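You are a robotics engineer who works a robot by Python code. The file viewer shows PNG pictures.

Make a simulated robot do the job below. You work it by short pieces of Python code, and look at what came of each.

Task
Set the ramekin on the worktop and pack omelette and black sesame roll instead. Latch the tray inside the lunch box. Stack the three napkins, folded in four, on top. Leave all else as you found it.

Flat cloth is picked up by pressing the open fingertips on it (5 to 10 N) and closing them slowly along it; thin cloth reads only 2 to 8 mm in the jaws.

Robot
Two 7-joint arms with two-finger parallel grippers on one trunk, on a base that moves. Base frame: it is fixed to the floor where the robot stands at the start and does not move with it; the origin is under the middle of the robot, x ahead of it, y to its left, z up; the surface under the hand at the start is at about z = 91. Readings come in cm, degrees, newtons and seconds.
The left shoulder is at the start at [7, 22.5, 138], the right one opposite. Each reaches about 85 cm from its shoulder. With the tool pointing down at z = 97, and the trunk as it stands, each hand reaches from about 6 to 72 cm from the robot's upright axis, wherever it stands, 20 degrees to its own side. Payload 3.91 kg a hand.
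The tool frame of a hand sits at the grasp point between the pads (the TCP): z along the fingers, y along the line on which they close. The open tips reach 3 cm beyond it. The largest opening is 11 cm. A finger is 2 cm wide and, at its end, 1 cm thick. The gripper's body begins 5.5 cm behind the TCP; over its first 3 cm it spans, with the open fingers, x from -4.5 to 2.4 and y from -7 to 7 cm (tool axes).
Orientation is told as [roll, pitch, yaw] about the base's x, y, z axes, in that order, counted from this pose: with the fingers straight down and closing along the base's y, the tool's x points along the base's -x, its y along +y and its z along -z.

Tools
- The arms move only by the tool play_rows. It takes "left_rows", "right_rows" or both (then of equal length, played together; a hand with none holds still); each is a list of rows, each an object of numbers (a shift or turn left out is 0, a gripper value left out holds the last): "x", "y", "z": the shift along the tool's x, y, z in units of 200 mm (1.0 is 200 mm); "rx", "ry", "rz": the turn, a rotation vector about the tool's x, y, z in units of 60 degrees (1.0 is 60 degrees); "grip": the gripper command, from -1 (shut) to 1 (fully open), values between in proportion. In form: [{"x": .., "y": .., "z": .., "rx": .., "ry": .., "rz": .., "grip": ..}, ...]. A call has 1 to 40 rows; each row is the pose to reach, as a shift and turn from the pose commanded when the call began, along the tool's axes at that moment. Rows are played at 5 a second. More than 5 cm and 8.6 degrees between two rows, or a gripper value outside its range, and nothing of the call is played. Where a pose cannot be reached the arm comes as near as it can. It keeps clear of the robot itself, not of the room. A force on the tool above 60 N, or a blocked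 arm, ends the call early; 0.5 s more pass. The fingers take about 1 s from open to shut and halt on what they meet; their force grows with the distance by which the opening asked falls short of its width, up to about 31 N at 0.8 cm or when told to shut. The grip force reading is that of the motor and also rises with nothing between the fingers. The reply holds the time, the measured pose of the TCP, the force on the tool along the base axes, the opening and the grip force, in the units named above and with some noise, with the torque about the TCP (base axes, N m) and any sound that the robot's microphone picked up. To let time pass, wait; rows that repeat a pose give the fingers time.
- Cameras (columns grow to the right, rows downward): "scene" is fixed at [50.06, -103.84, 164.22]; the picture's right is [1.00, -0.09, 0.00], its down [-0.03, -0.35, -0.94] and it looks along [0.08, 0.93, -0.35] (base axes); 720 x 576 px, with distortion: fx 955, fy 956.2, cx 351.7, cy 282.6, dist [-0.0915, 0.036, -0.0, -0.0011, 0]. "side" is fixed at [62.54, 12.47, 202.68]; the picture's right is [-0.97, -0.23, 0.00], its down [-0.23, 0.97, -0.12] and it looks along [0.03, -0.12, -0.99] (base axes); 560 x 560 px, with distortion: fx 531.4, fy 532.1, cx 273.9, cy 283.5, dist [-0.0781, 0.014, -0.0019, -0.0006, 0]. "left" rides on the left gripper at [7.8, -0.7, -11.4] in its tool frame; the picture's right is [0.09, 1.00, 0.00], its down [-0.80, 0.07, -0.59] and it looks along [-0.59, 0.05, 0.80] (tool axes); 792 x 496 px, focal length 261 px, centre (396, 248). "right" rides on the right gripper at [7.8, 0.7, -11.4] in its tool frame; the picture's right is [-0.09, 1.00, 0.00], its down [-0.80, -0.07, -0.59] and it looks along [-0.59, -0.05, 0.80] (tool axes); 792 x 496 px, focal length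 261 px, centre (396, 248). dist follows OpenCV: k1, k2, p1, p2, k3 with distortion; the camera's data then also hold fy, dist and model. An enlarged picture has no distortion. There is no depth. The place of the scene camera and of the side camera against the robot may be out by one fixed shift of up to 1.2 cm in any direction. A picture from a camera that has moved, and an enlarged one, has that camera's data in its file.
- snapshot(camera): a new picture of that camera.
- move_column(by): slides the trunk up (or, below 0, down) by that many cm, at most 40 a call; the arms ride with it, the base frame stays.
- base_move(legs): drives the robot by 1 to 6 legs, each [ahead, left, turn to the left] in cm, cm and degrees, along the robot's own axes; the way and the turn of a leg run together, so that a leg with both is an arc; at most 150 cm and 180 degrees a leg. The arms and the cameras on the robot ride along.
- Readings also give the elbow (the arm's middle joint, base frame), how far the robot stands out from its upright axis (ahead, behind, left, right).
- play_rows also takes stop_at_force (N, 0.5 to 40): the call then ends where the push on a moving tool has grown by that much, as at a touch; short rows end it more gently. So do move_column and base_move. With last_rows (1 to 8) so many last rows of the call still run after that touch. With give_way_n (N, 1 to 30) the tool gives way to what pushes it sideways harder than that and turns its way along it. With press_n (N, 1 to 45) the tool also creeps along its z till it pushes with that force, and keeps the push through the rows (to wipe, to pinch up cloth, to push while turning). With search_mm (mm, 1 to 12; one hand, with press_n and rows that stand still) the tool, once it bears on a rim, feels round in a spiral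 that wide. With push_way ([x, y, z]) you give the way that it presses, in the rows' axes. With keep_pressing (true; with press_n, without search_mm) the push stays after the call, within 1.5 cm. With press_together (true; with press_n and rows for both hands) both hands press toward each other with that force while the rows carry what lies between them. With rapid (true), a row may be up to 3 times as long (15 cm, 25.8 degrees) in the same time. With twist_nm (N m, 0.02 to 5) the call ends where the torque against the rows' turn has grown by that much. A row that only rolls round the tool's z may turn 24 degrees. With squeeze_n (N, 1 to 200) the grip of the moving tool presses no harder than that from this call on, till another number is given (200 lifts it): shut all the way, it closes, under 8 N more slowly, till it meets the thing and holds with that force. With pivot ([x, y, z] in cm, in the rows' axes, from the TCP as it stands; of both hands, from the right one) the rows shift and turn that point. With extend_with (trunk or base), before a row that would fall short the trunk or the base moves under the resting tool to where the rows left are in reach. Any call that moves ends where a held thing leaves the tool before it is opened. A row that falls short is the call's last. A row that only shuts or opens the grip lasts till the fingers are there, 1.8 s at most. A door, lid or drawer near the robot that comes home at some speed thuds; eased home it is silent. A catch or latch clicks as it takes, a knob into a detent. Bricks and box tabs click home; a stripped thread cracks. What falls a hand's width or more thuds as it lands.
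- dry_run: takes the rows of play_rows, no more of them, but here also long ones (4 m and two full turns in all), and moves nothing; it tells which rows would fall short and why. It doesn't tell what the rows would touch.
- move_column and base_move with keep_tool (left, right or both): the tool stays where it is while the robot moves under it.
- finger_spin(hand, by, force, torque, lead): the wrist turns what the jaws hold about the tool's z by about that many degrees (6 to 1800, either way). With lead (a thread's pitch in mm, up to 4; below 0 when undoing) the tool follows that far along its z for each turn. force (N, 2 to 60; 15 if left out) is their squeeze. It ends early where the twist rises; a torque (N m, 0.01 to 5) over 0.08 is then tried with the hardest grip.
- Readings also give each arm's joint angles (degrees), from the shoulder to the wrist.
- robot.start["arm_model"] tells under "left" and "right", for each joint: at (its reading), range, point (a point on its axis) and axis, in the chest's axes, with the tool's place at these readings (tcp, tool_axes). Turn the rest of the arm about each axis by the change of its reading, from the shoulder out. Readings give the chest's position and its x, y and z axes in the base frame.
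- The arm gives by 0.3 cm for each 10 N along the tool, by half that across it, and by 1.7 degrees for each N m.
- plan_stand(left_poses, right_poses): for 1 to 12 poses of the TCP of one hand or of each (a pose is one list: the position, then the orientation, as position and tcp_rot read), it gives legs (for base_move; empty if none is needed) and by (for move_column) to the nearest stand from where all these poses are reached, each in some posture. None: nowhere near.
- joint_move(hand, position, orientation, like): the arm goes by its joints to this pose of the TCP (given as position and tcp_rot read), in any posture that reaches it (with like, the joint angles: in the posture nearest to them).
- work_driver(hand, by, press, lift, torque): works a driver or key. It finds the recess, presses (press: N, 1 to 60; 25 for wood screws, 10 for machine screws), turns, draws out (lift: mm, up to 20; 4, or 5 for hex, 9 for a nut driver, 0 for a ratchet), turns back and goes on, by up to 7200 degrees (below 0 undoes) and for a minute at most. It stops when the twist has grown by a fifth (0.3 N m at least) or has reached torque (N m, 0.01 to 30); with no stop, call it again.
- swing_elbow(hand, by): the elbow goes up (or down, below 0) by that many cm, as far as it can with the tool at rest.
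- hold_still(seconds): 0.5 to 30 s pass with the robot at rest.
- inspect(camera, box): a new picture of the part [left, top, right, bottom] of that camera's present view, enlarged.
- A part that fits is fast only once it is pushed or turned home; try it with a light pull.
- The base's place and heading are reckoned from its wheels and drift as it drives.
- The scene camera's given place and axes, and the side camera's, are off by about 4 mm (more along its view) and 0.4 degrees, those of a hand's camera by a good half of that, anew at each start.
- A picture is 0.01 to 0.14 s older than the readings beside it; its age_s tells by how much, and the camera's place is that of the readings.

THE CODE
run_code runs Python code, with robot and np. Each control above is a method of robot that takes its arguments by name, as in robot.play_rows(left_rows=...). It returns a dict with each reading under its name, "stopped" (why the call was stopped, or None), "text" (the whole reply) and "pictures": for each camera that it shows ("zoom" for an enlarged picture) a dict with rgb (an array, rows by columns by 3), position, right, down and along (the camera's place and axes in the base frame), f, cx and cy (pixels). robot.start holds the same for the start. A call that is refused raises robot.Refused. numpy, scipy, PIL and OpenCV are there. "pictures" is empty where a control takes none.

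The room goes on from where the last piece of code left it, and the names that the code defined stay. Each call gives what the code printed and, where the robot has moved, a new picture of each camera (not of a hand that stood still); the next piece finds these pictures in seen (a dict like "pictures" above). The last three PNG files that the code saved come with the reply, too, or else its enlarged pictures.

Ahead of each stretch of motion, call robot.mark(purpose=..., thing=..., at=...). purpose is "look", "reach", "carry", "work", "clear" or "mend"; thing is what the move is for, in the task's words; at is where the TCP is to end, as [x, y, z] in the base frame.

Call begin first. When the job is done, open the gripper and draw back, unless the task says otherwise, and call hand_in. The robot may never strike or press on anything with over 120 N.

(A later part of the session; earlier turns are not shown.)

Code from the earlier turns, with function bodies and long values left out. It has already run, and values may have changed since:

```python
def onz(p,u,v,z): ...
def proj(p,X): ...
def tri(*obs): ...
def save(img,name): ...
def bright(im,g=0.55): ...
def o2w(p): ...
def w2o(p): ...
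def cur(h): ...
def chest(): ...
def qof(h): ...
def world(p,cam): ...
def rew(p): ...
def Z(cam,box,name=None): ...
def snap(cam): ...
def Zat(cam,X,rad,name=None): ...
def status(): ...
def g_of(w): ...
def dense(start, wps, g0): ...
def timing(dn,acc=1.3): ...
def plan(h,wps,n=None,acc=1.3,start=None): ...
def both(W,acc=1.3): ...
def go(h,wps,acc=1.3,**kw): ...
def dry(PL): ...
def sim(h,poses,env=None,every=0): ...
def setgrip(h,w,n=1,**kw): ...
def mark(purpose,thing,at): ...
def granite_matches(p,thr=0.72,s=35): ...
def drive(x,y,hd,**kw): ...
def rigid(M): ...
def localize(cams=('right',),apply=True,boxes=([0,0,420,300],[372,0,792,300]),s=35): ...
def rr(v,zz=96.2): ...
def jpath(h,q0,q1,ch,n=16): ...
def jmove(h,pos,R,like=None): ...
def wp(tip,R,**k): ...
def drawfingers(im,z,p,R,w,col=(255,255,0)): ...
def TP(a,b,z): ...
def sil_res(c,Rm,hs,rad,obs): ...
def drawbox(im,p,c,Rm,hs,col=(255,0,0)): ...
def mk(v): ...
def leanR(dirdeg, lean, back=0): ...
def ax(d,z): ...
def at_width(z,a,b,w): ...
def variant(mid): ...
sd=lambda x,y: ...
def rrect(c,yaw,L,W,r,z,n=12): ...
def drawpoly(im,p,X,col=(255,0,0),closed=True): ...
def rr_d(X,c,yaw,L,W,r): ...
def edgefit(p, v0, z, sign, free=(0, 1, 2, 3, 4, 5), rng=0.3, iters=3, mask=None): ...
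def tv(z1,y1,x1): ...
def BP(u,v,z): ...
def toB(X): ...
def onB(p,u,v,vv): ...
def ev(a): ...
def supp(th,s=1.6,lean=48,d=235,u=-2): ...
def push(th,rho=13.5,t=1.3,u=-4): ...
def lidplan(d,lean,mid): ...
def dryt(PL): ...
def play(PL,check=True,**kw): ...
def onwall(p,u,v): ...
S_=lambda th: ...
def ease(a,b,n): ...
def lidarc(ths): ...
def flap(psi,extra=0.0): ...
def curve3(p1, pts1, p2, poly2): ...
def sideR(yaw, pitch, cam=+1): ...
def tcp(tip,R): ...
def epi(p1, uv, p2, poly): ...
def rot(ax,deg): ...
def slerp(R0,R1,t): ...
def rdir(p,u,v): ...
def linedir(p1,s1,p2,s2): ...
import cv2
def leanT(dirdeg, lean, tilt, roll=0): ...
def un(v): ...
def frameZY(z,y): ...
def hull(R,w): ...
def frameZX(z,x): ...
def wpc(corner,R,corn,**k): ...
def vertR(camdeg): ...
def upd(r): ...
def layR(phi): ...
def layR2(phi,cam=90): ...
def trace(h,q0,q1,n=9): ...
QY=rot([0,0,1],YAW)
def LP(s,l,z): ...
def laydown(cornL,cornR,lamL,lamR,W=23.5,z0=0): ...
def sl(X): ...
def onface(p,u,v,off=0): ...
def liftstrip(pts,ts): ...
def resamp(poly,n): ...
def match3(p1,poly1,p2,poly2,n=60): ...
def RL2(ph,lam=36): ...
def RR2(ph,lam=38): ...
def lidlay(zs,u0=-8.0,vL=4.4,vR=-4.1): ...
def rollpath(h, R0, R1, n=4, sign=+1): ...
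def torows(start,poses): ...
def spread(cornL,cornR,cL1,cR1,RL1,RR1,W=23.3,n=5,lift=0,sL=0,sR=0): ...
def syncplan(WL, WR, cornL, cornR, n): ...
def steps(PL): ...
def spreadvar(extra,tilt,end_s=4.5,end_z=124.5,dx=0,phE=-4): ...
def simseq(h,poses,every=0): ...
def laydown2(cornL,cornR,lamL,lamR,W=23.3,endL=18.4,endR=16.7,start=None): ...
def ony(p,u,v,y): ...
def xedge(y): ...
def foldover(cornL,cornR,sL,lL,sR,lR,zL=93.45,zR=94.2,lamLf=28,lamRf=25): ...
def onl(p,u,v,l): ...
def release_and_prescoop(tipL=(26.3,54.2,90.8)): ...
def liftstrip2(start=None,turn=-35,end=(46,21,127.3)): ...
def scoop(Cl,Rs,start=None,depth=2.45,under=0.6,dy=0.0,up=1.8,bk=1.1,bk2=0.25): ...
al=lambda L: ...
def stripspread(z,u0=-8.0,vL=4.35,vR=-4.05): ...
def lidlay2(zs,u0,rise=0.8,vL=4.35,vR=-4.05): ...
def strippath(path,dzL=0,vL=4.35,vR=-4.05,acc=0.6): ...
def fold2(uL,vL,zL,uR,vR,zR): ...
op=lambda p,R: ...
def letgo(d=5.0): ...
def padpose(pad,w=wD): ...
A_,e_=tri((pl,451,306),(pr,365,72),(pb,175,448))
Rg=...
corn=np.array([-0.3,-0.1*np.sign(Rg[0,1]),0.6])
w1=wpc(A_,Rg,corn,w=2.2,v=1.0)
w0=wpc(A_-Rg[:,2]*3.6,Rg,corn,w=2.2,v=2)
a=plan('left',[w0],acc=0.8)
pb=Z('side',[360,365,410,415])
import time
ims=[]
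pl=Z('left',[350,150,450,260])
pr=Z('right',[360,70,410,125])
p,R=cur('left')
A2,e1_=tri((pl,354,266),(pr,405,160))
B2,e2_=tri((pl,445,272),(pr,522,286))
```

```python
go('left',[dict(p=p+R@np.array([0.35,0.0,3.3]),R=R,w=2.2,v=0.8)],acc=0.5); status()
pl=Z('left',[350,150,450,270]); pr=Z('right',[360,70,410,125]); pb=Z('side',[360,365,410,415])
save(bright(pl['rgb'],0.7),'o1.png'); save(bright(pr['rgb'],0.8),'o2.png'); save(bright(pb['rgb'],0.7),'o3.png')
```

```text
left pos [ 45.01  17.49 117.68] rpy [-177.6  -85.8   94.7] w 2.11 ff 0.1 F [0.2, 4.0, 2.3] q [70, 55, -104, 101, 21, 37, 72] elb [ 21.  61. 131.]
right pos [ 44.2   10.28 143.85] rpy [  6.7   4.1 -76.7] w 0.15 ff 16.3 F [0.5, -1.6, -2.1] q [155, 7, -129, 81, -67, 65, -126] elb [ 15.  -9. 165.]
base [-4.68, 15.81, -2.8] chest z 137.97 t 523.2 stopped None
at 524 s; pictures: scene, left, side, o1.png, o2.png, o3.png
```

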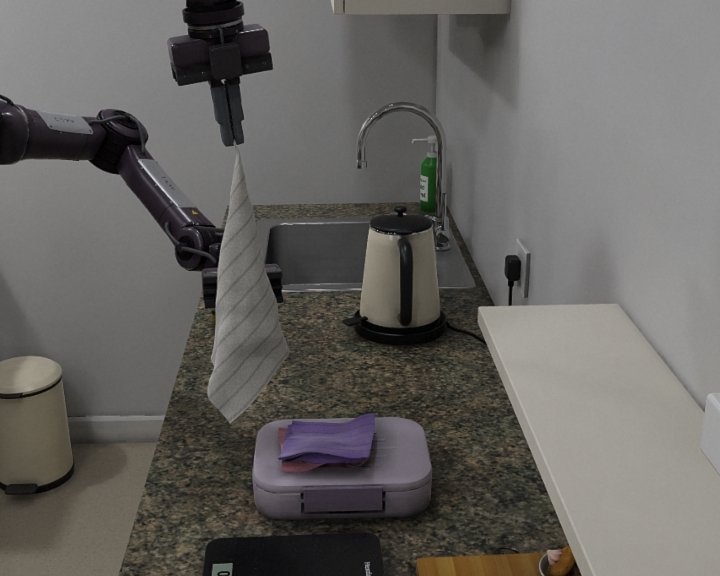

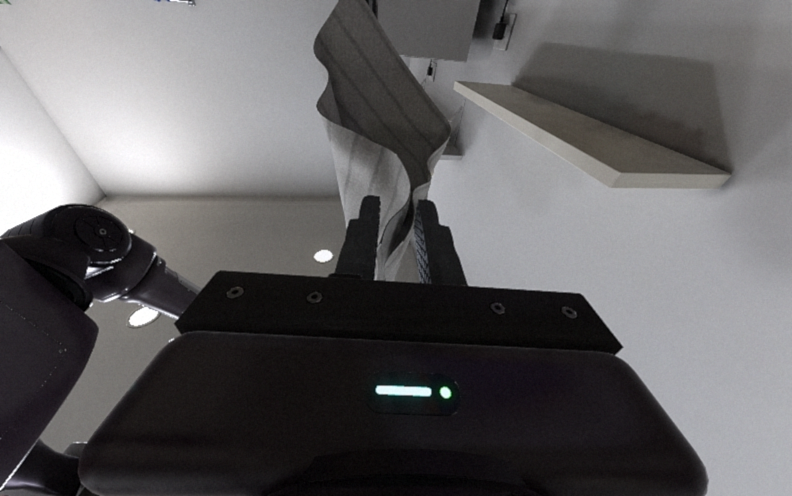

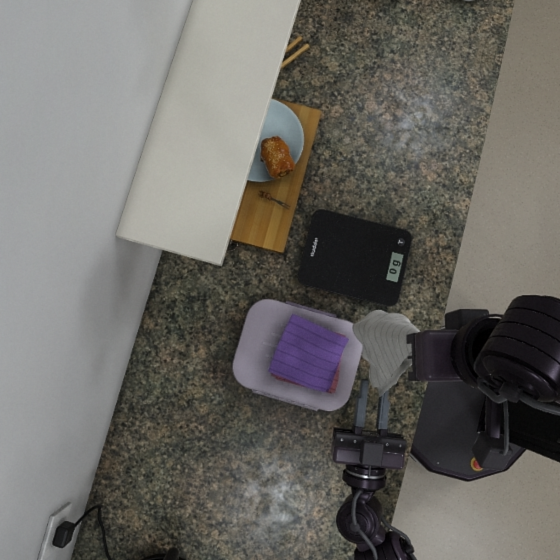

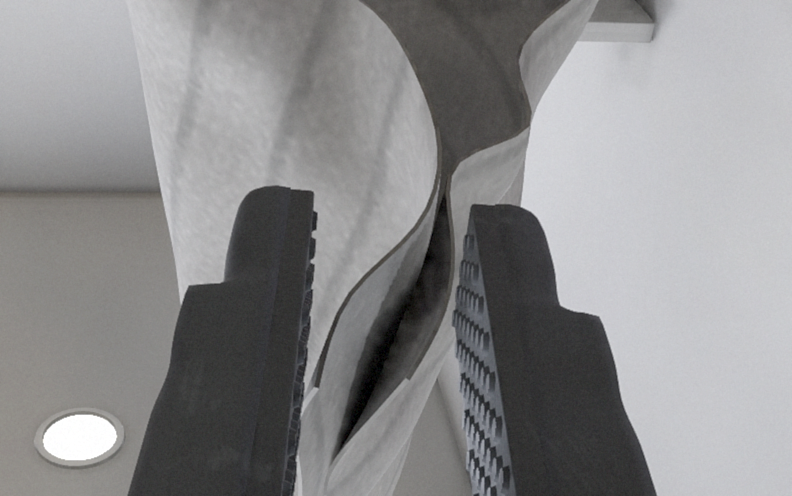

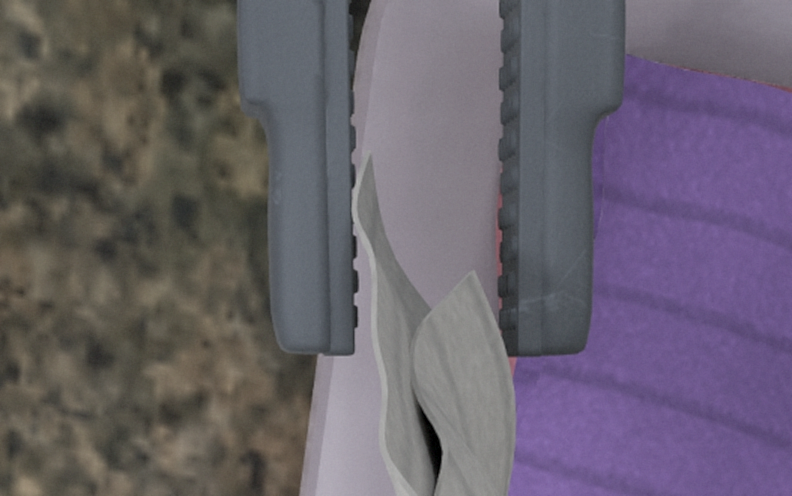

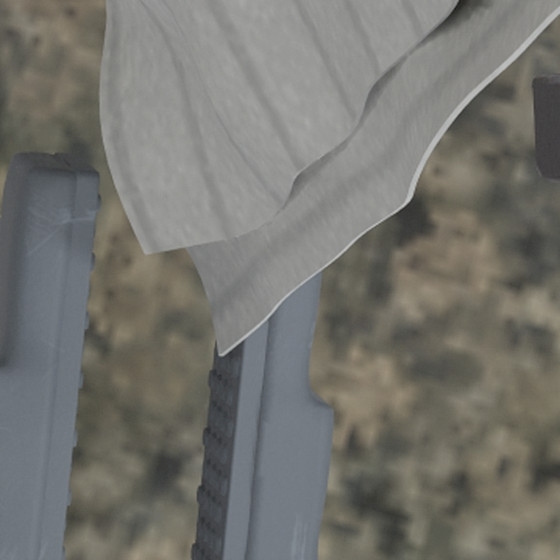

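```python
p,R=cur('left')
A2,e1_=tri((pl,316,388),(pr,371,151),(pb,221,356)); B2,e2_=tri((pl,409,379),(pr,473,271),(pb,147,254)); print('A',(R.T@(A2-p)).round(2),e1_,'B',(R.T@(B2-p)).round(2),e2_)
for uv in [(430,345),(445,310),(452,265)]:
    X=epi(pl,uv,pr,[(473,271),(495,315),(510,360),(515,420),(508,480)]); print('B bottom',(R.T@(X[0]-p)).round(2),X[1])
for uv in [(330,335),(355,285),(400,245)]:
    X=epi(pl,uv,pr,[(371,151),(378,200),(390,245),(410,280),(432,310),(460,350)]); print('A bottom',(R.T@(X[0]-p)).round(2),X[1])
```

```text
A [-0.81 -0.78  0.65] [0.16 0.13 0.22] B [-1.55  0.57  2.08] [0.11 0.14 0.22]
B bottom [-1.05  0.74  2.19] 0.0
B bottom [-0.53  0.91  2.39] 0.0
B bottom [0.37 0.89 2.15] 0.0
A bottom [ 0.12 -0.75  0.46] 0.03
A bottom [ 0.34 -0.49  1.44] 0.0
A bottom [0.51 0.13 2.35] 0.0
at 524 s; pictures: none, as the robot has not moved
```

```python
B3=tri((pr,473,271),(pb,147,254))[0]; A3=tri((pr,371,151),(pb,221,356))[0]
for uv in [(128,215),(112,170),(102,120),(100,70)]:
    X=epi(pb,uv,pr,[(473,271),(487,297),(498,325),(510,360),(515,420),(508,480)]); print('B bottom',(R.T@(X[0]-B3+B2-p)).round(2),X[1],X[2])
for uv in [(213,315),(202,280),(188,249)]:
    X=epi(pb,uv,pr,[(371,151),(376,195),(390,245),(410,280),(432,310),(460,350)]); print('A bottom',(R.T@(X[0]-A3+A2-p)).round(2),X[1],X[2])
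```

```text
B bottom [-2.08  0.96  2.79] 0.0 [502.2  337.25]
B bottom [-1.56  1.16  3.34] 0.0 [511.75 381.  ]
B bottom [-0.96  1.26  3.95] 0.01 [513.95 429.  ]
B bottom [-0.36  1.26  4.6 ] 0.01 [508.35 477.  ]
A bottom [-0.96 -0.6   1.36] 0.0 [383. 220.]
A bottom [-1.   -0.39  1.85] 0.0 [399.   260.75]
A bottom [-1.3  -0.08  2.3 ] 0.0 [423.2 298. ]
at 524 s; pictures: none, as the robot has not moved
```

```python
p,R=cur('left'); d_=np.array([0.38,-0.25,-0.3])
rows=[(p+R@(d_*0.6),R,g_of(2.2)),(p+R@d_,R,g_of(2.2)),(p+R@d_,R,-1),(p+R@d_,R,-1)]
play({'left':rows},check=False); status()
pl=Z('left',[350,150,450,270]); pr=Z('right',[360,70,410,125]); pb=Z('side',[360,365,410,415])
save(bright(pl['rgb'],0.7),'o1.png'); save(bright(pr['rgb'],0.8),'o2.png'); save(bright(pb['rgb'],0.7),'o3.png')
```

```text
left pos [ 44.78  17.74 117.26] rpy [-177.6  -86.3   94.2] w 0.15 ff 30.8 F [3.0, 2.6, 3.2] q [70, 55, -104, 101, 20, 37, 71] elb [ 21.  61. 131.]
right pos [ 44.19  10.28 143.85] rpy [  6.7   4.1 -76.7] w 0.15 ff 16.4 F [0.5, -1.7, -2.1] q [155, 7, -129, 81, -67, 65, -126] elb [ 15.  -9. 165.]
base [-4.68, 15.81, -2.8] chest z 137.97 t 525.4 stopped None
at 526 s; pictures: scene, left, side, o1.png, o2.png, o3.png
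```

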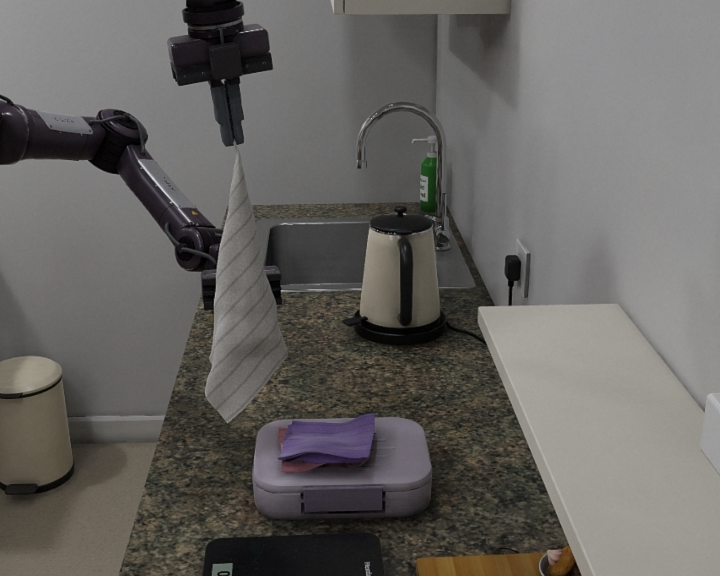

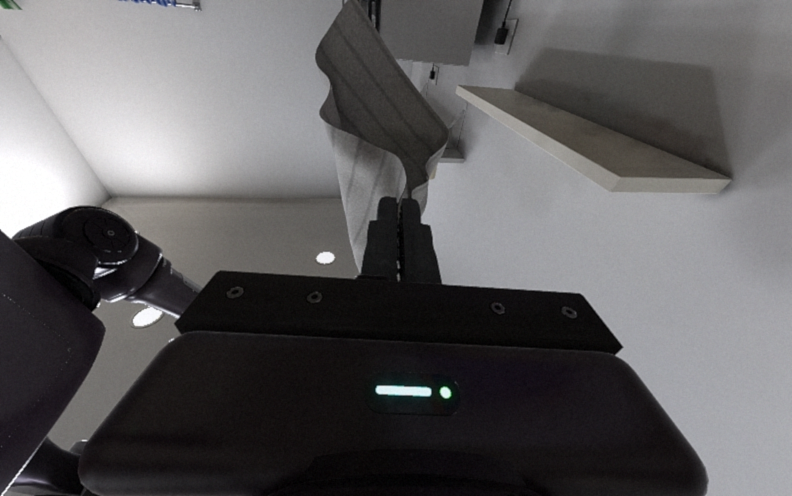

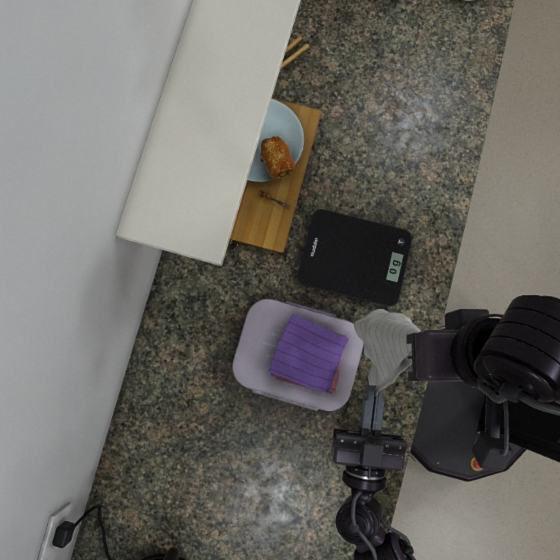

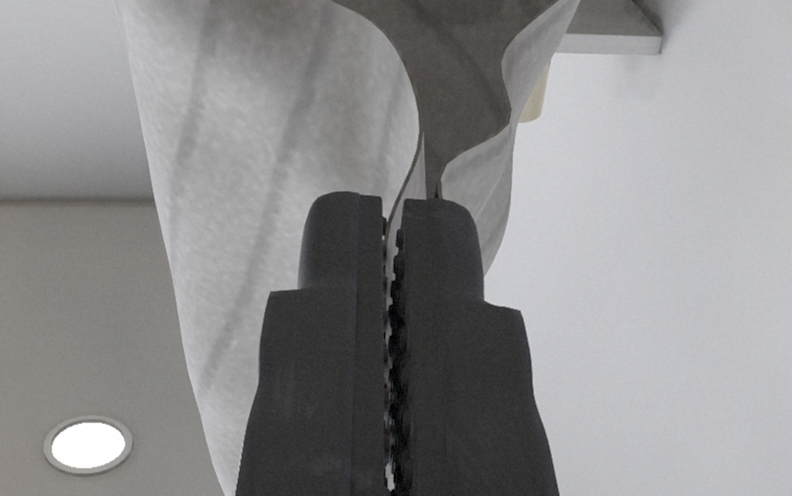

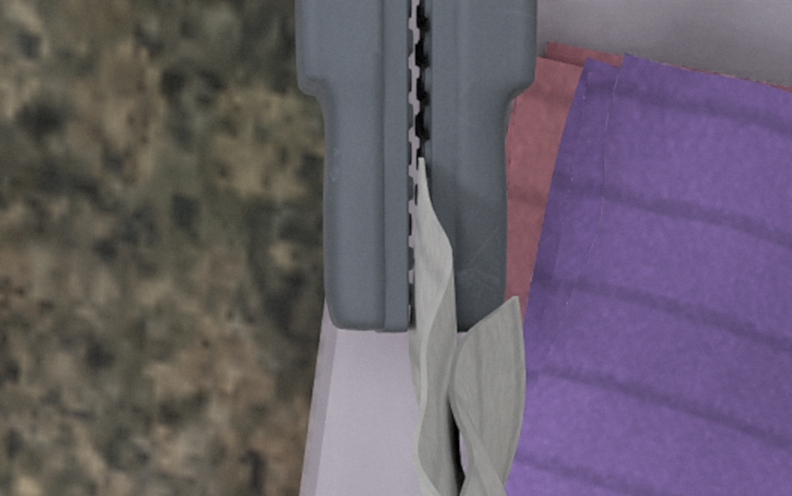

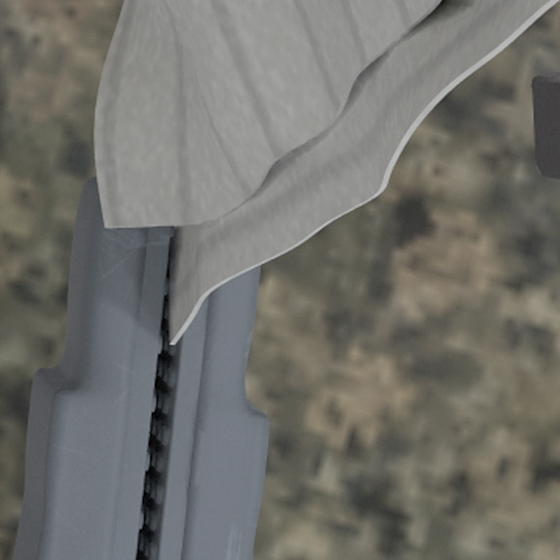

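```python
p,R=cur('left'); X=tri((pr,421,157),(pb,172,345))[0]; print('cornL',(R.T@(X-p)).round(2))
cornL=np.array([-1.15,0,0.95]); cornR=np.array([-1.0,0,2.05])
def RRg(ph,lam): return QY@leanT(270,lam,ph,roll=180)
def laydown3(cornL,cornR,lamL,RRfun,W=23.3,endL=17.6,endR=16.2,start=None):
    path=[(3,120.5,2.8,5),(-1.8,117.4,1.5,1.2),(-1.1,115.3,1.2,1),(1.9,112.3,1.5,2),(7.4,107.8,1.6,2),(12.4,104.8,1.6,2),(None,103,1.6,0)]
    ls=[-6,0,0,0,0,0,0]
    phL=[-6,-12,-10,0,12,20,26]; phR=[8,8,8,10,18,23,27]
    WL=[wpc(LP(endL if s is None else s,l-0.2,z),QY@leanT(90,lamL,ph),cornL,w=0,v=v,r=r_) for (s,z,v,r_),ph,l in zip(path,phL,ls)]
    WR=[wpc(LP(endR if s is None else s,l-0.2-W,z),RRfun(ph),cornR,w=0,v=v,r=r_) for (s,z,v,r_),ph,l in zip(path,phR,ls)]
    st=start or {h:cur(h) for h in ('left','right')}; Wd={'left':WL,'right':WR}
    n=max(len(plan(h,Wd[h],acc=0.6,start=st[h])) for h in Wd); return {h:plan(h,Wd[h],n,0.6,start=st[h]) for h in Wd}
WL,WR=spread(cornL,cornR,LP(7.5,-8.2,123.5),LP(7.5,-31.5,123.5),QY@leanT(90,35,-2),RRg(8,45),lift=1.5)
PL=syncplan(WL,WR,cornL,cornR,24); steps(PL)
print([round(float(np.linalg.norm(a[0]+a[1]@cornL-b[0]-b[1]@cornR)),1) for a,b in zip(PL['left'],PL['right'])])
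LD=laydown3(cornL,cornR,35,lambda ph:RRg(ph,45),start={h:PL[h][-1][:2] for h in PL})
sim('left',PL['left'],every=6); sim('left',PL['left']+LD['left']); sim('right',PL['right']+LD['right'],every=8); print(dryt({h:PL[h]+LD[h] for h in PL})[:300])
for lam,ph in [(45,40),(38,40),(32,42),(38,32)]: print(lam,ph,hull(RRg(ph,lam),1.4),(RRg(ph,lam)@(cornR-[0,0,3])).round(2))
```

```text
cornL [-0.32  0.15  0.96]
rolls -10 -10 L0 24.4
left max step 2.03 3.23
right max step 1.72 2.32
[24.4, 24.3, 24.2, 24.0, 23.9, 23.8, 23.6, 23.5, 23.4, 23.2, 23.1, 23.1, 23.0, 23.0, 23.0, 23.0, 23.0, 23.1, 23.1, 23.1, 23.2, 23.2, 23.3, 23.3]
0 [ 44.7  17.9 117.3] [  70.   55. -105.  101.   20.   37.   71.] 0.0 (11.2, 'box', 'cam')
6 [ 42.3  26.2 118.8] [  84.   74. -109.  113.    0.   37.   70.] 0.0 (19.5, 'top', 'cam')
12 [ 39.3  36.7 121.2] [  98.   92. -103.  120.  -37.   39.   64.] 0.0 (26.7, 'top', 'cam')
18 [ 36.7  45.7 123. ] [105.  97. -92. 119. -70.  35.  57.] 0.0 (33.4, 'top', 'cam')
sim left 24 rows; end q [106.  97. -88. 117. -80.  31.  54.] maxerr 0.01 clear (11.2, 'box', 'cam', 0)
sim left 50 rows; end q [  95.   99. -123.  100.  -26.   17.   21.] maxerr 0.01 clear (11.2, 'box', 'cam', 0)
0 [ 44.2  10.3 143.8] [ 155.    7. -129.   80.  -67.   65. -126.] 0.0 (37.2, 'shelf', 'body')
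8 [ 45.1  13.9 140.2] [ 144.   15. -120.   82.  -59.   60. -121.] 0.0 (33.7, 'shelf', 'body')
16 [ 45.6  20.4 131.7] [ 123.   21. -110.   86.  -44.   50. -116.] 0.0 (28.5, 'shelf', 'box')
24 [ 44.9  25.1 125.3] [ 110.   19. -108.   86.  -34.   43. -117.] 0.0 (26.3, 'shelf', 'j6')
32 [ 34.2  28.7 119.6] [ 104.   21. -106.  106.  -30.   24. -111.] 0.0 (25.1, 'box', 'box')
40 [ 40.4  31.7 111.3] [  95.   12. -113.   90.  -22.   20. -123.] 0.0 (15.7, 'box', 'box')
48 [ 49.3  35.5 105.2] [  85.   -1. -117.   63.  -13.   24. -135.] 0.0 (8.9, 'box', 'body')
sim right 50 rows; end q [  85.   -1. -118.   61.  -13.   25. -136.] maxerr 0.02 clear (8.7, 'box', 'body', 49)
every row is in reach
45 40 {'tip': array([-0.5, -1. , -1.6]), 'fing': array([-1.3, -3.6, -0.3]), 'body': array([ -3. , -11.3,  -2.3]), 'cam': array([-8.5, -9. ,  9.8])} [ 0.56 -1.26 -0.03]
38 40 {'tip': array([-0.5, -1.1, -1.6]), 'fing': array([-1.6, -3.5, -0.1]), 'body': array([ -3.8, -11.2,  -1.5]), 'cam': array([-9.6, -7.4, 10.2])} [ 0.46 -1.3   0.1 ]
32 42 {'tip': array([-0.5, -1.1, -1.5]), 'fing': array([-1.8, -3.4,  0. ]), 'body': array([ -4.5, -11. ,  -1.1]), 'cam': array([-10.7,  -6.1,  10. ])} [ 0.36 -1.32  0.2 ]
38 32 {'tip': array([-0.7, -1.2, -1.4]), 'fing': array([-1.5, -3.5,  0.3]), 'body': array([ -3.9, -11.2,  -0.4]), 'cam': array([-8.1, -6.8, 11.7])} [ 0.47 -1.29  0.11]
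at 526 s; pictures: scene, side
```

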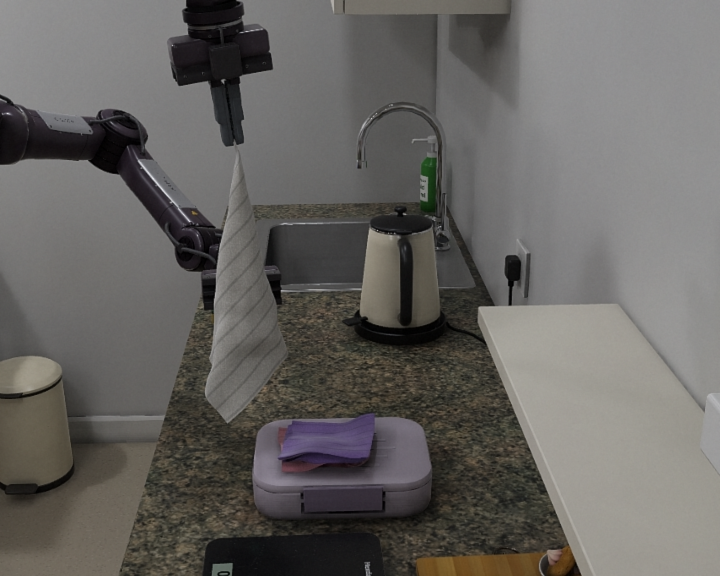

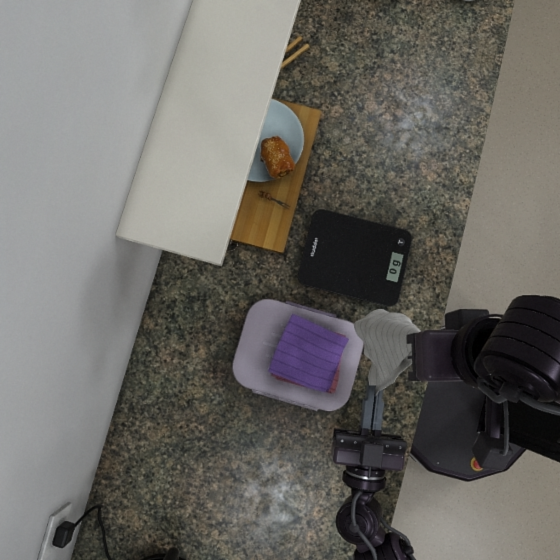

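```python
mark('work','grey napkin: spread it by two corners',PL['left'][-1][0])
play(PL); status()
pa=Z('scene',[110,170,350,420]); save(bright(pa['rgb'],0.7),'o1.png')
pr=Z('right',[300,60,500,280]); save(bright(pr['rgb'],0.7),'o2.png')
```

```text
left pos [ 35.62  48.7  123.47] rpy [ -2.2 -35.6 -65.6] w 0.15 ff 31.0 F [1.9, 1.2, 0.7] q [106, 98, -88, 118, -79, 31, 54] elb [  2.  69. 138.]
right pos [ 45.49  25.19 125.6 ] rpy [ 11.8  44.3 -59. ] w 0.15 ff 16.2 F [0.7, 1.4, 0.6] q [110, 19, -108, 85, -34, 44, -118] elb [ 28. -16. 148.]
base [-4.68, 15.81, -2.8] chest z 138.02 t 531.6 stopped None
at 532 s; pictures: scene, right, left, side, o1.png, o2.png
```

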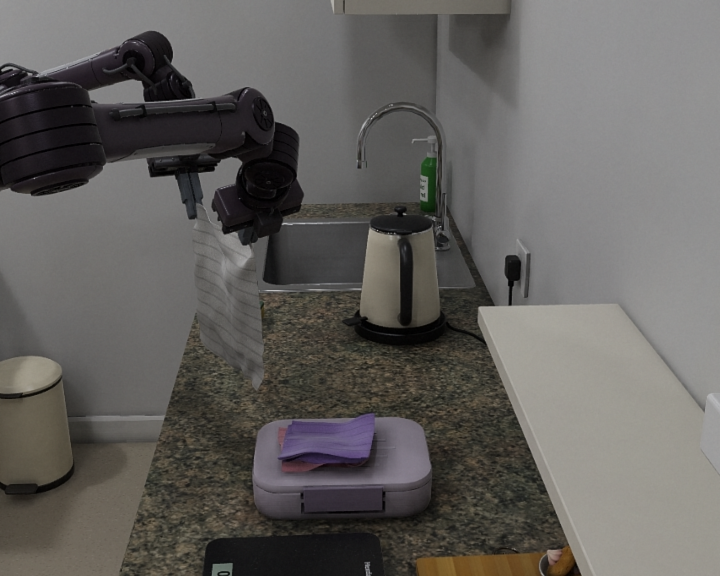

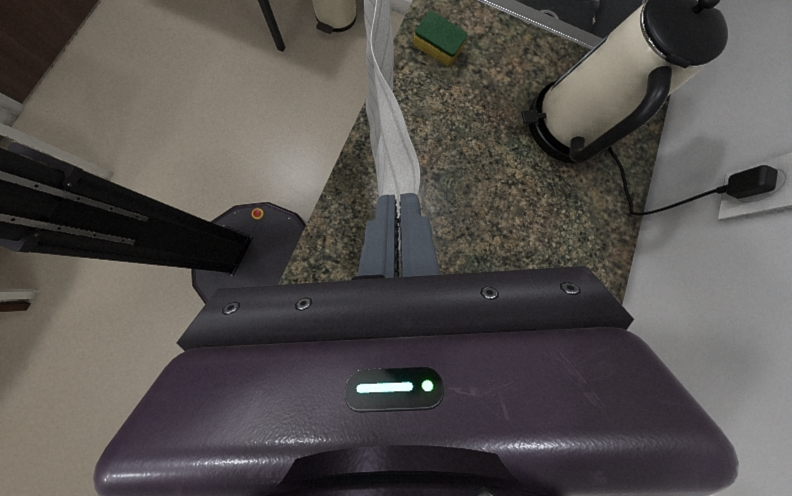

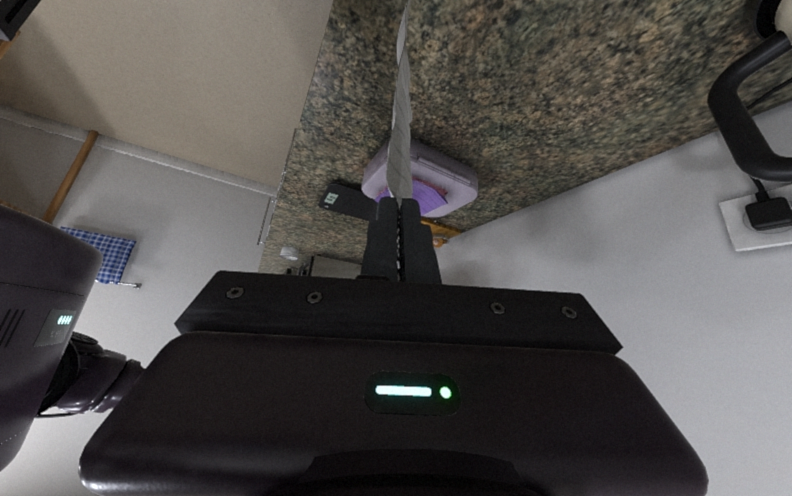

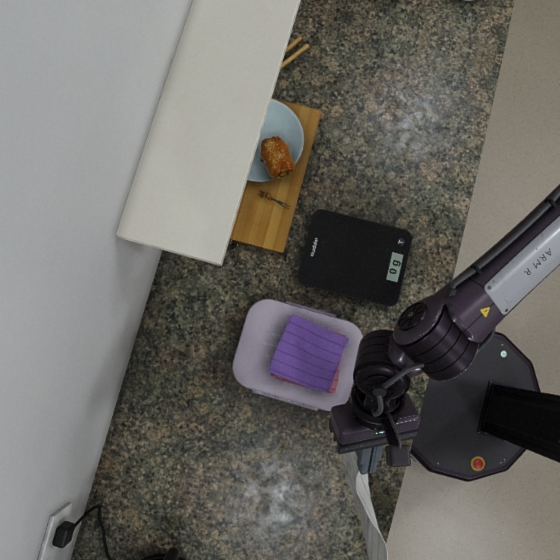

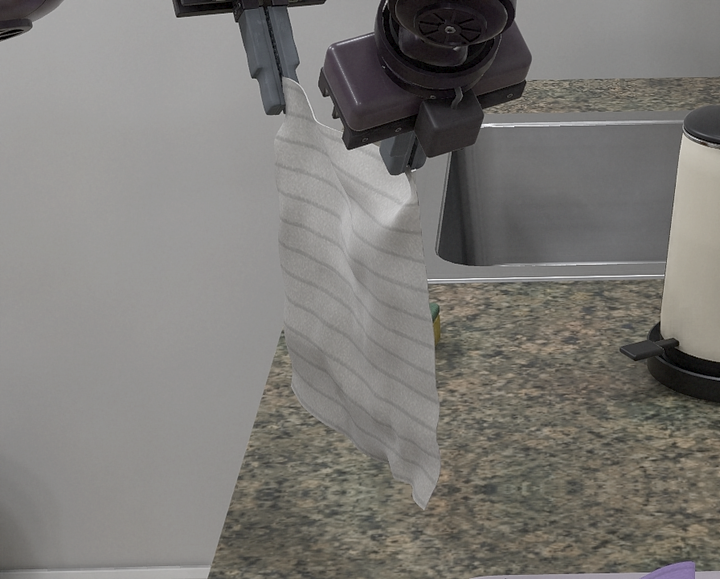

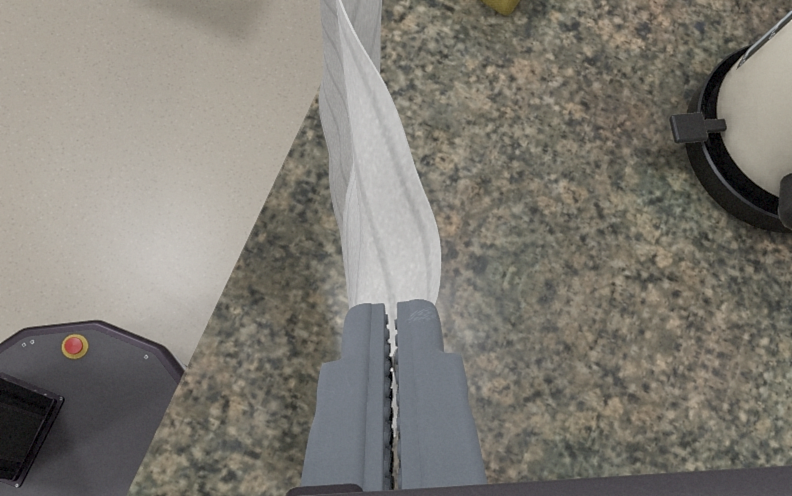

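```python
print(ony(pa,424,510,26.5).round(1),ony(pa,295,397,47.3).round(1))
LD=laydown3(cornL,cornR,35,lambda ph:RRg(ph,45),W=23.5,endL=17.6,endR=16.3); steps(LD)
mark('work','grey napkin: lay its lower half on the worktop',LD['left'][-1][0])
play(LD); status()
pa=Z('scene',[130,300,320,440]); plz=Z('left',[0,40,200,180]); pb=Z('side',[290,440,410,560])
save(bright(pa['rgb'],0.7),'o1.png'); save(bright(plz['rgb'],0.7),'o2.png'); save(bright(pb['rgb'],0.8),'o3.png')
```

```text
[45.8 26.5 99.5] [36.  47.3 98.7]
left max step 2.21 3.46
right max step 2.14 1.74
left pos [ 41.79  60.07 103.17] rpy [ 30.4 -30.8 -83.8] w 0.15 ff 30.8 F [-1.7, 1.7, 2.4] q [65, 97, -97, 101, -20, 17, 25] elb [  2.  69. 139.]
right pos [ 49.83  35.52 104.95] rpy [ 35.3  39.3 -42.6] w 0.15 ff 16.6 F [0.3, 1.9, 2.3] q [84, -1, -117, 60, -13, 26, -136] elb [ 31.  -5. 134.]
base [-4.68, 15.81, -2.8] chest z 138.02 t 537.9 stopped None
at 538 s; pictures: scene, right, left, side, o1.png, o2.png, o3.png
```

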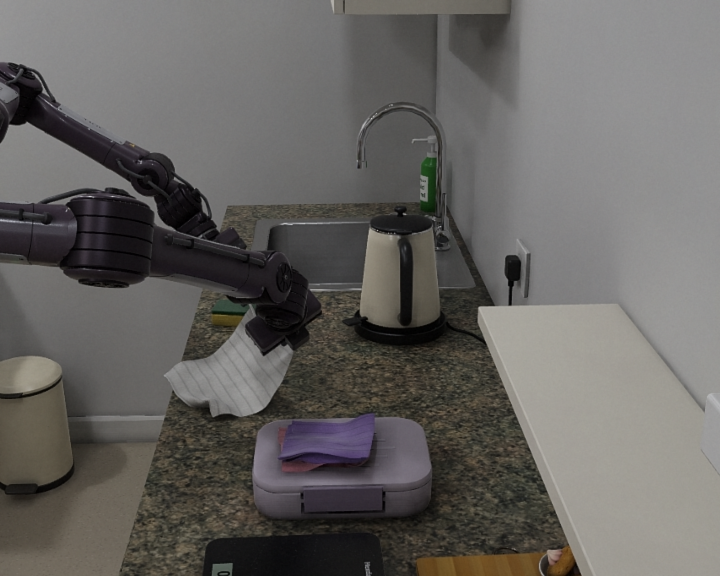

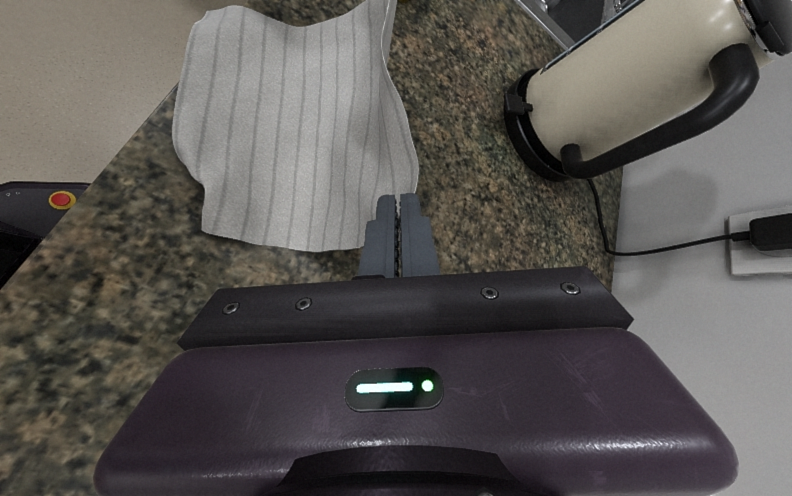

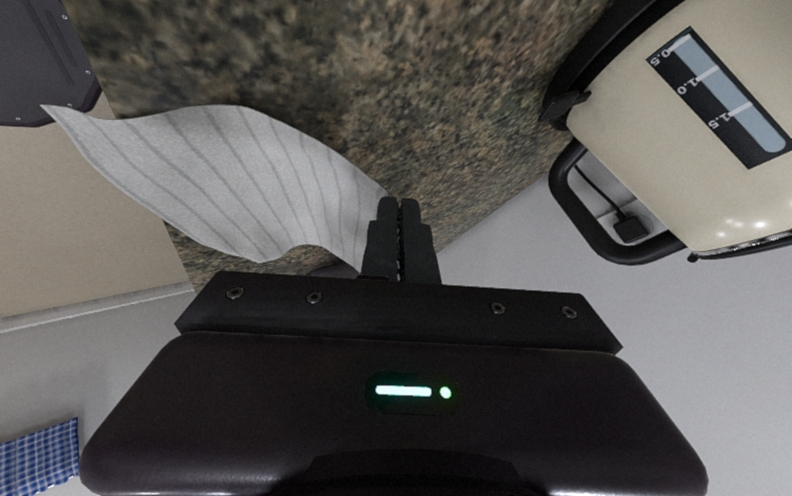

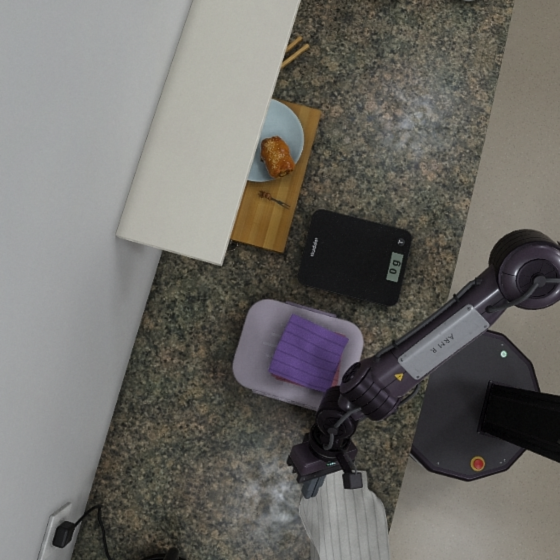

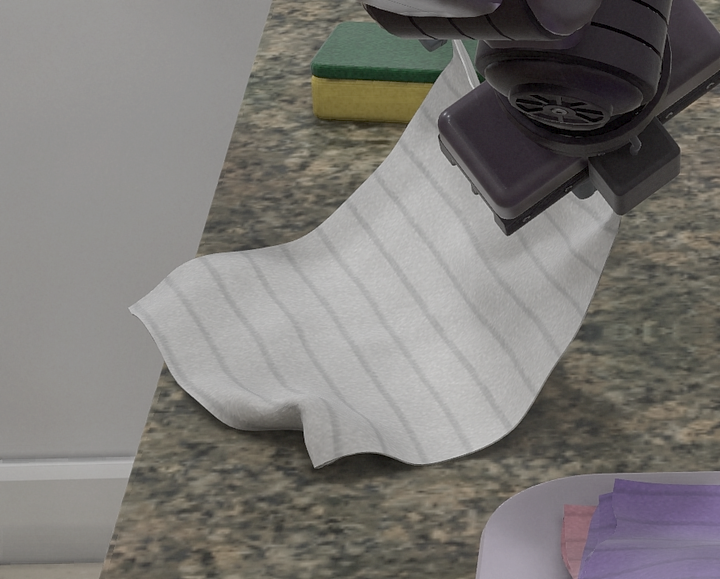

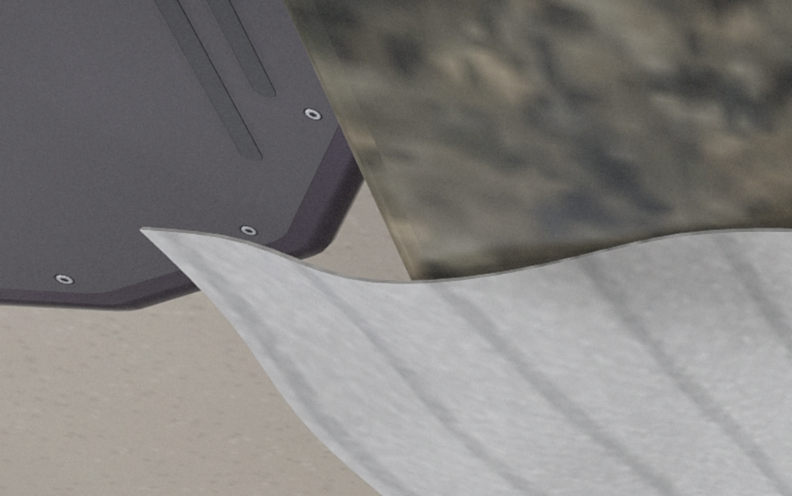

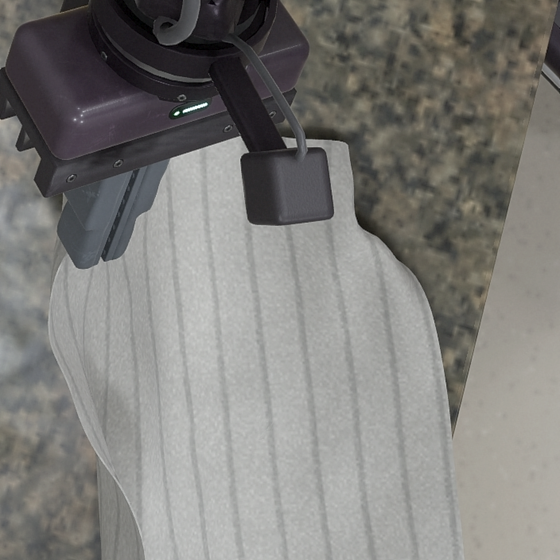

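```python
pr=Z('right',[150,130,300,270]); pa2=Z('scene',[175,380,255,430]); pl=Z('left',[190,210,330,285])
save(bright(pr['rgb'],0.8),'o1.png'); save(bright(pa2['rgb'],0.7),'o2.png'); save(bright(pl['rgb'],0.8),'o3.png')
FL,e_=tri((plz,140,229),(pa,129,308)); print('FL',FL,sl(FL),e_)
for uv in [(347,142),(355,220),(415,275),(440,370),(455,460)]: print(uv,sl(onz(pb,*uv,91.4)))
```

```text
FL [27.84 54.96 89.13] [ 2.62  2.1  89.13] [0.25 0.25]
(347, 142) [  3.74 -21.8   91.4 ]
(355, 220) [  4.04 -18.32  91.4 ]
(415, 275) [  1.79 -15.47  91.4 ]
(440, 370) [  1.47 -11.18  91.4 ]
(455, 460) [ 1.56 -7.22 91.4 ]
at 538 s; pictures: o1.png, o2.png, o3.png
```

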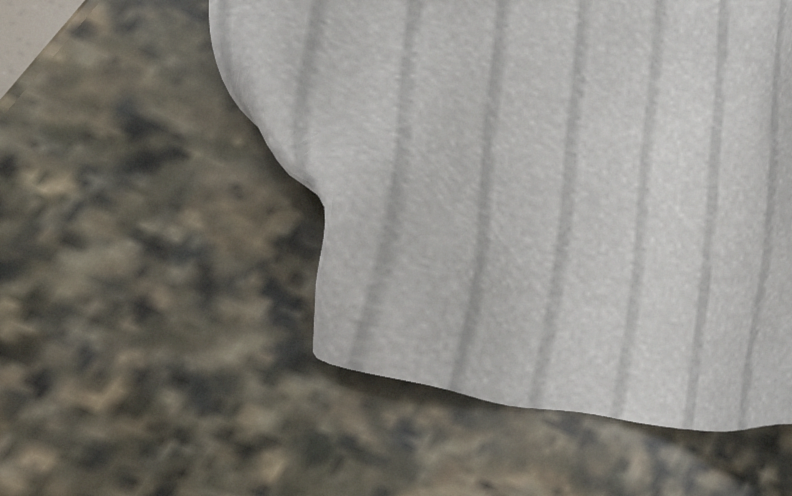

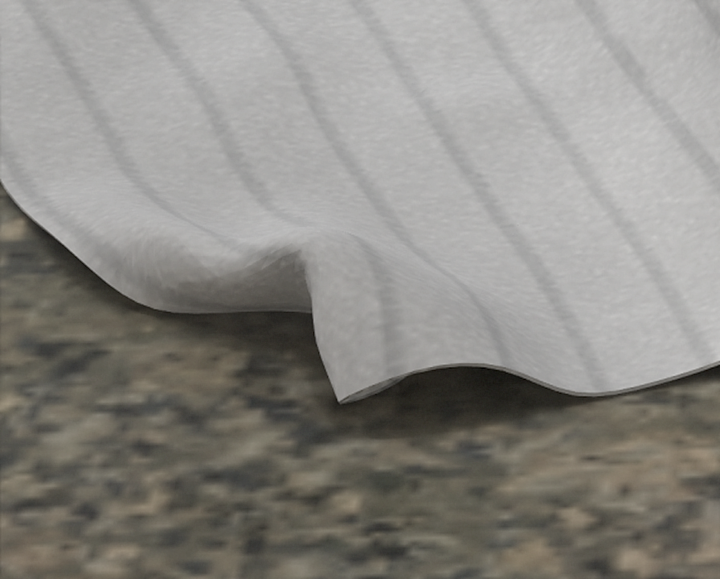

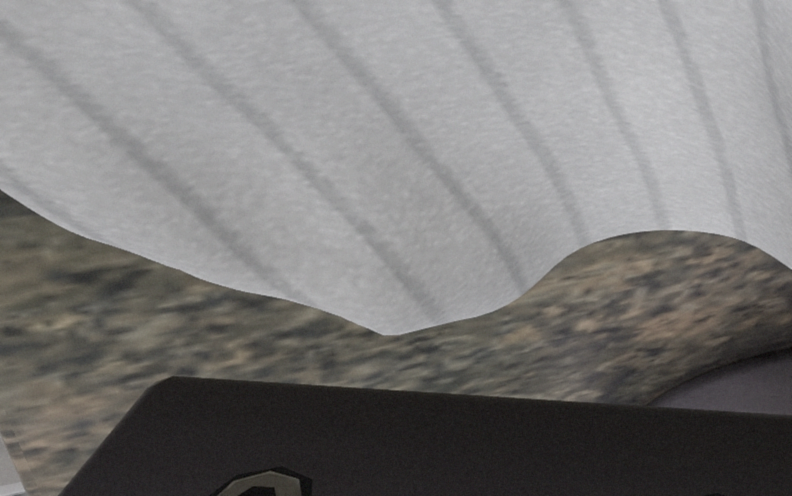

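```python
def foldover3(cornL,cornR,sL,lL,sR,lR,RLf,RRf,ztL=92.6,ztR=93.0):
    pL,RL=cur('left'); pR,RR=cur('right'); a=sl(pL+RL@cornL); b=sl(pR+RR@cornR)
    zL=ztL+(RLf@(cornL-[0,0,3]))[2]; zR=ztR+(RRf@(cornR-[0,0,3]))[2]; print('corner z',zL,zR)
    arc=[(11.2,102.0,.25),(6.4,100.2,.55),(2.6,97.0,.82)]
    WL=[wpc(LP(sL+ds,a[1]+(lL-a[1])*min(1,t*1.3),z),slerp(RL,RLf,t),cornL,w=0,v=1.6,r=3) for ds,z,t in arc]+[wpc(LP(sL,lL,zL),RLf,cornL,w=0,v=1.2)]
    WR=[wpc(LP(sR+ds,b[1]+(lR-b[1])*min(1,t*1.3),z),slerp(RR,RRf,t),cornR,w=0,v=1.6,r=3) for ds,z,t in arc]+[wpc(LP(sR,lR,zR),RRf,cornR,w=0,v=1.2)]
    for W_,nm in ((WL,'L'),(WR,'R')):
        e_=W_[-1]; tip_=e_['p']+3*e_['R'][:,2]; print(nm,'tip',sl(tip_),{k:(tip_+v).round(1).tolist() for k,v in hull(e_['R'],1.4).items()})
    return both({'left':WL,'right':WR},acc=0.5)
PL=foldover3(cornL,cornR,1.9,1.8,1.1,-21.7,QY@leanT(90,28,55),RRg(35,36),ztL=92.4,ztR=93.1); steps(PL); sim('left',PL['left']); sim('right',PL['right']); print(dryt(PL))
print([round(float(np.linalg.norm(a[0]+a[1]@cornL-b[0]-b[1]@cornR)),1) for a,b in zip(PL['left'],PL['right'])])
```

```text
corner z 93.74786726412688 93.24808703754813
L tip [ 3.82  1.85 92.4 ] {'tip': [28.1, 55.8, 90.7], 'fing': [25.3, 56.1, 91.8], 'body': [18.1, 57.2, 90.3], 'cam': [15.9, 66.8, 94.7]}
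R tip [  1.2  -20.33  93.1 ] {'tip': [34.6, 32.6, 91.6], 'fing': [33.7, 30.3, 93.3], 'body': [31.2, 22.7, 92.6], 'cam': [26.3, 27.2, 104.4]}
left max step 1.53 2.63
right max step 1.55 1.13
sim left 15 rows; end q [  49.   86. -141.  108.   62.   -6.   -3.] maxerr 0.02 clear (10.5, 'top', 'body', 7)
sim right 15 rows; end q [  77.    9. -127.   93.   -1.  -14. -147.] maxerr 0.01 clear (3.5, 'top', 'body', 14)
every row is in reach
[23.5, 23.5, 23.5, 23.5, 23.5, 23.5, 23.5, 23.5, 23.5, 23.5, 23.5, 23.5, 23.5, 23.5, 23.5]
at 538 s; pictures: scene, side
```

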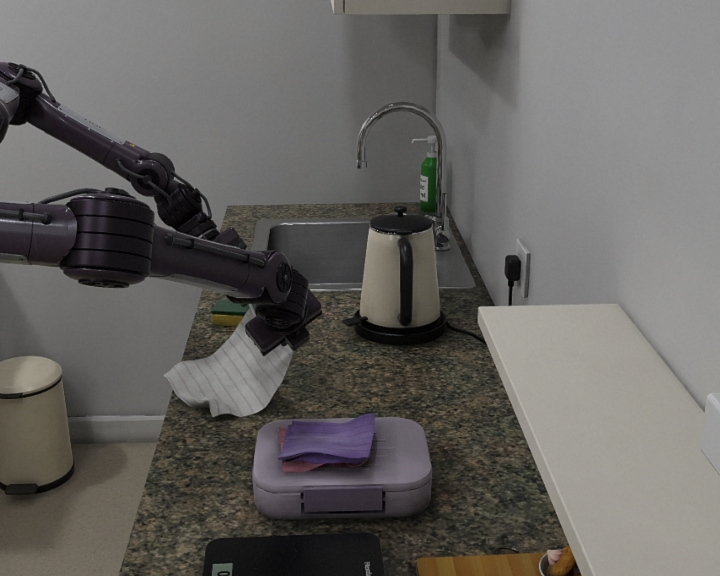

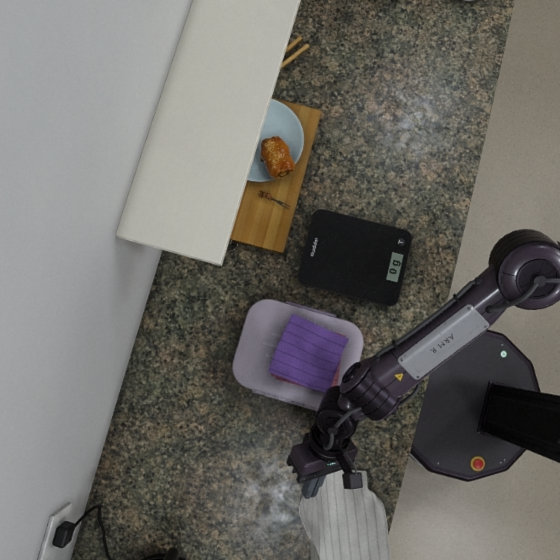

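```python
mark('work','grey napkin: first fold',PL['left'][-1][0])
play(PL); status()
pa=Z('scene',[130,330,310,450]); pl=Z('left',[250,90,560,280]); pr=Z('right',[250,60,560,280])
save(bright(pa['rgb'],0.7),'o1.png'); save(bright(pl['rgb'],0.7),'o2.png'); save(bright(pr['rgb'],0.7),'o3.png')
```

```text
left pos [26.51 55.71 93.86] rpy [ 58.3 -15.7 -90.6] w 0.15 ff 31.0 F [2.1, 1.1, 0.2] q [41, 86, -133, 108, 61, -5, -2] elb [  5.  68. 134.]
right pos [34.7  31.59 95.08] rpy [ 41.   28.8 -44.2] w 0.15 ff 16.8 F [-0.3, 1.3, 0.6] q [77, 9, -127, 92, -1, -14, -147] elb [ 30. -11. 130.]
base [-4.68, 15.81, -2.8] chest z 137.97 t 541.9 stopped None
at 542 s; pictures: scene, right, left, side, o1.png, o2.png, o3.png
```

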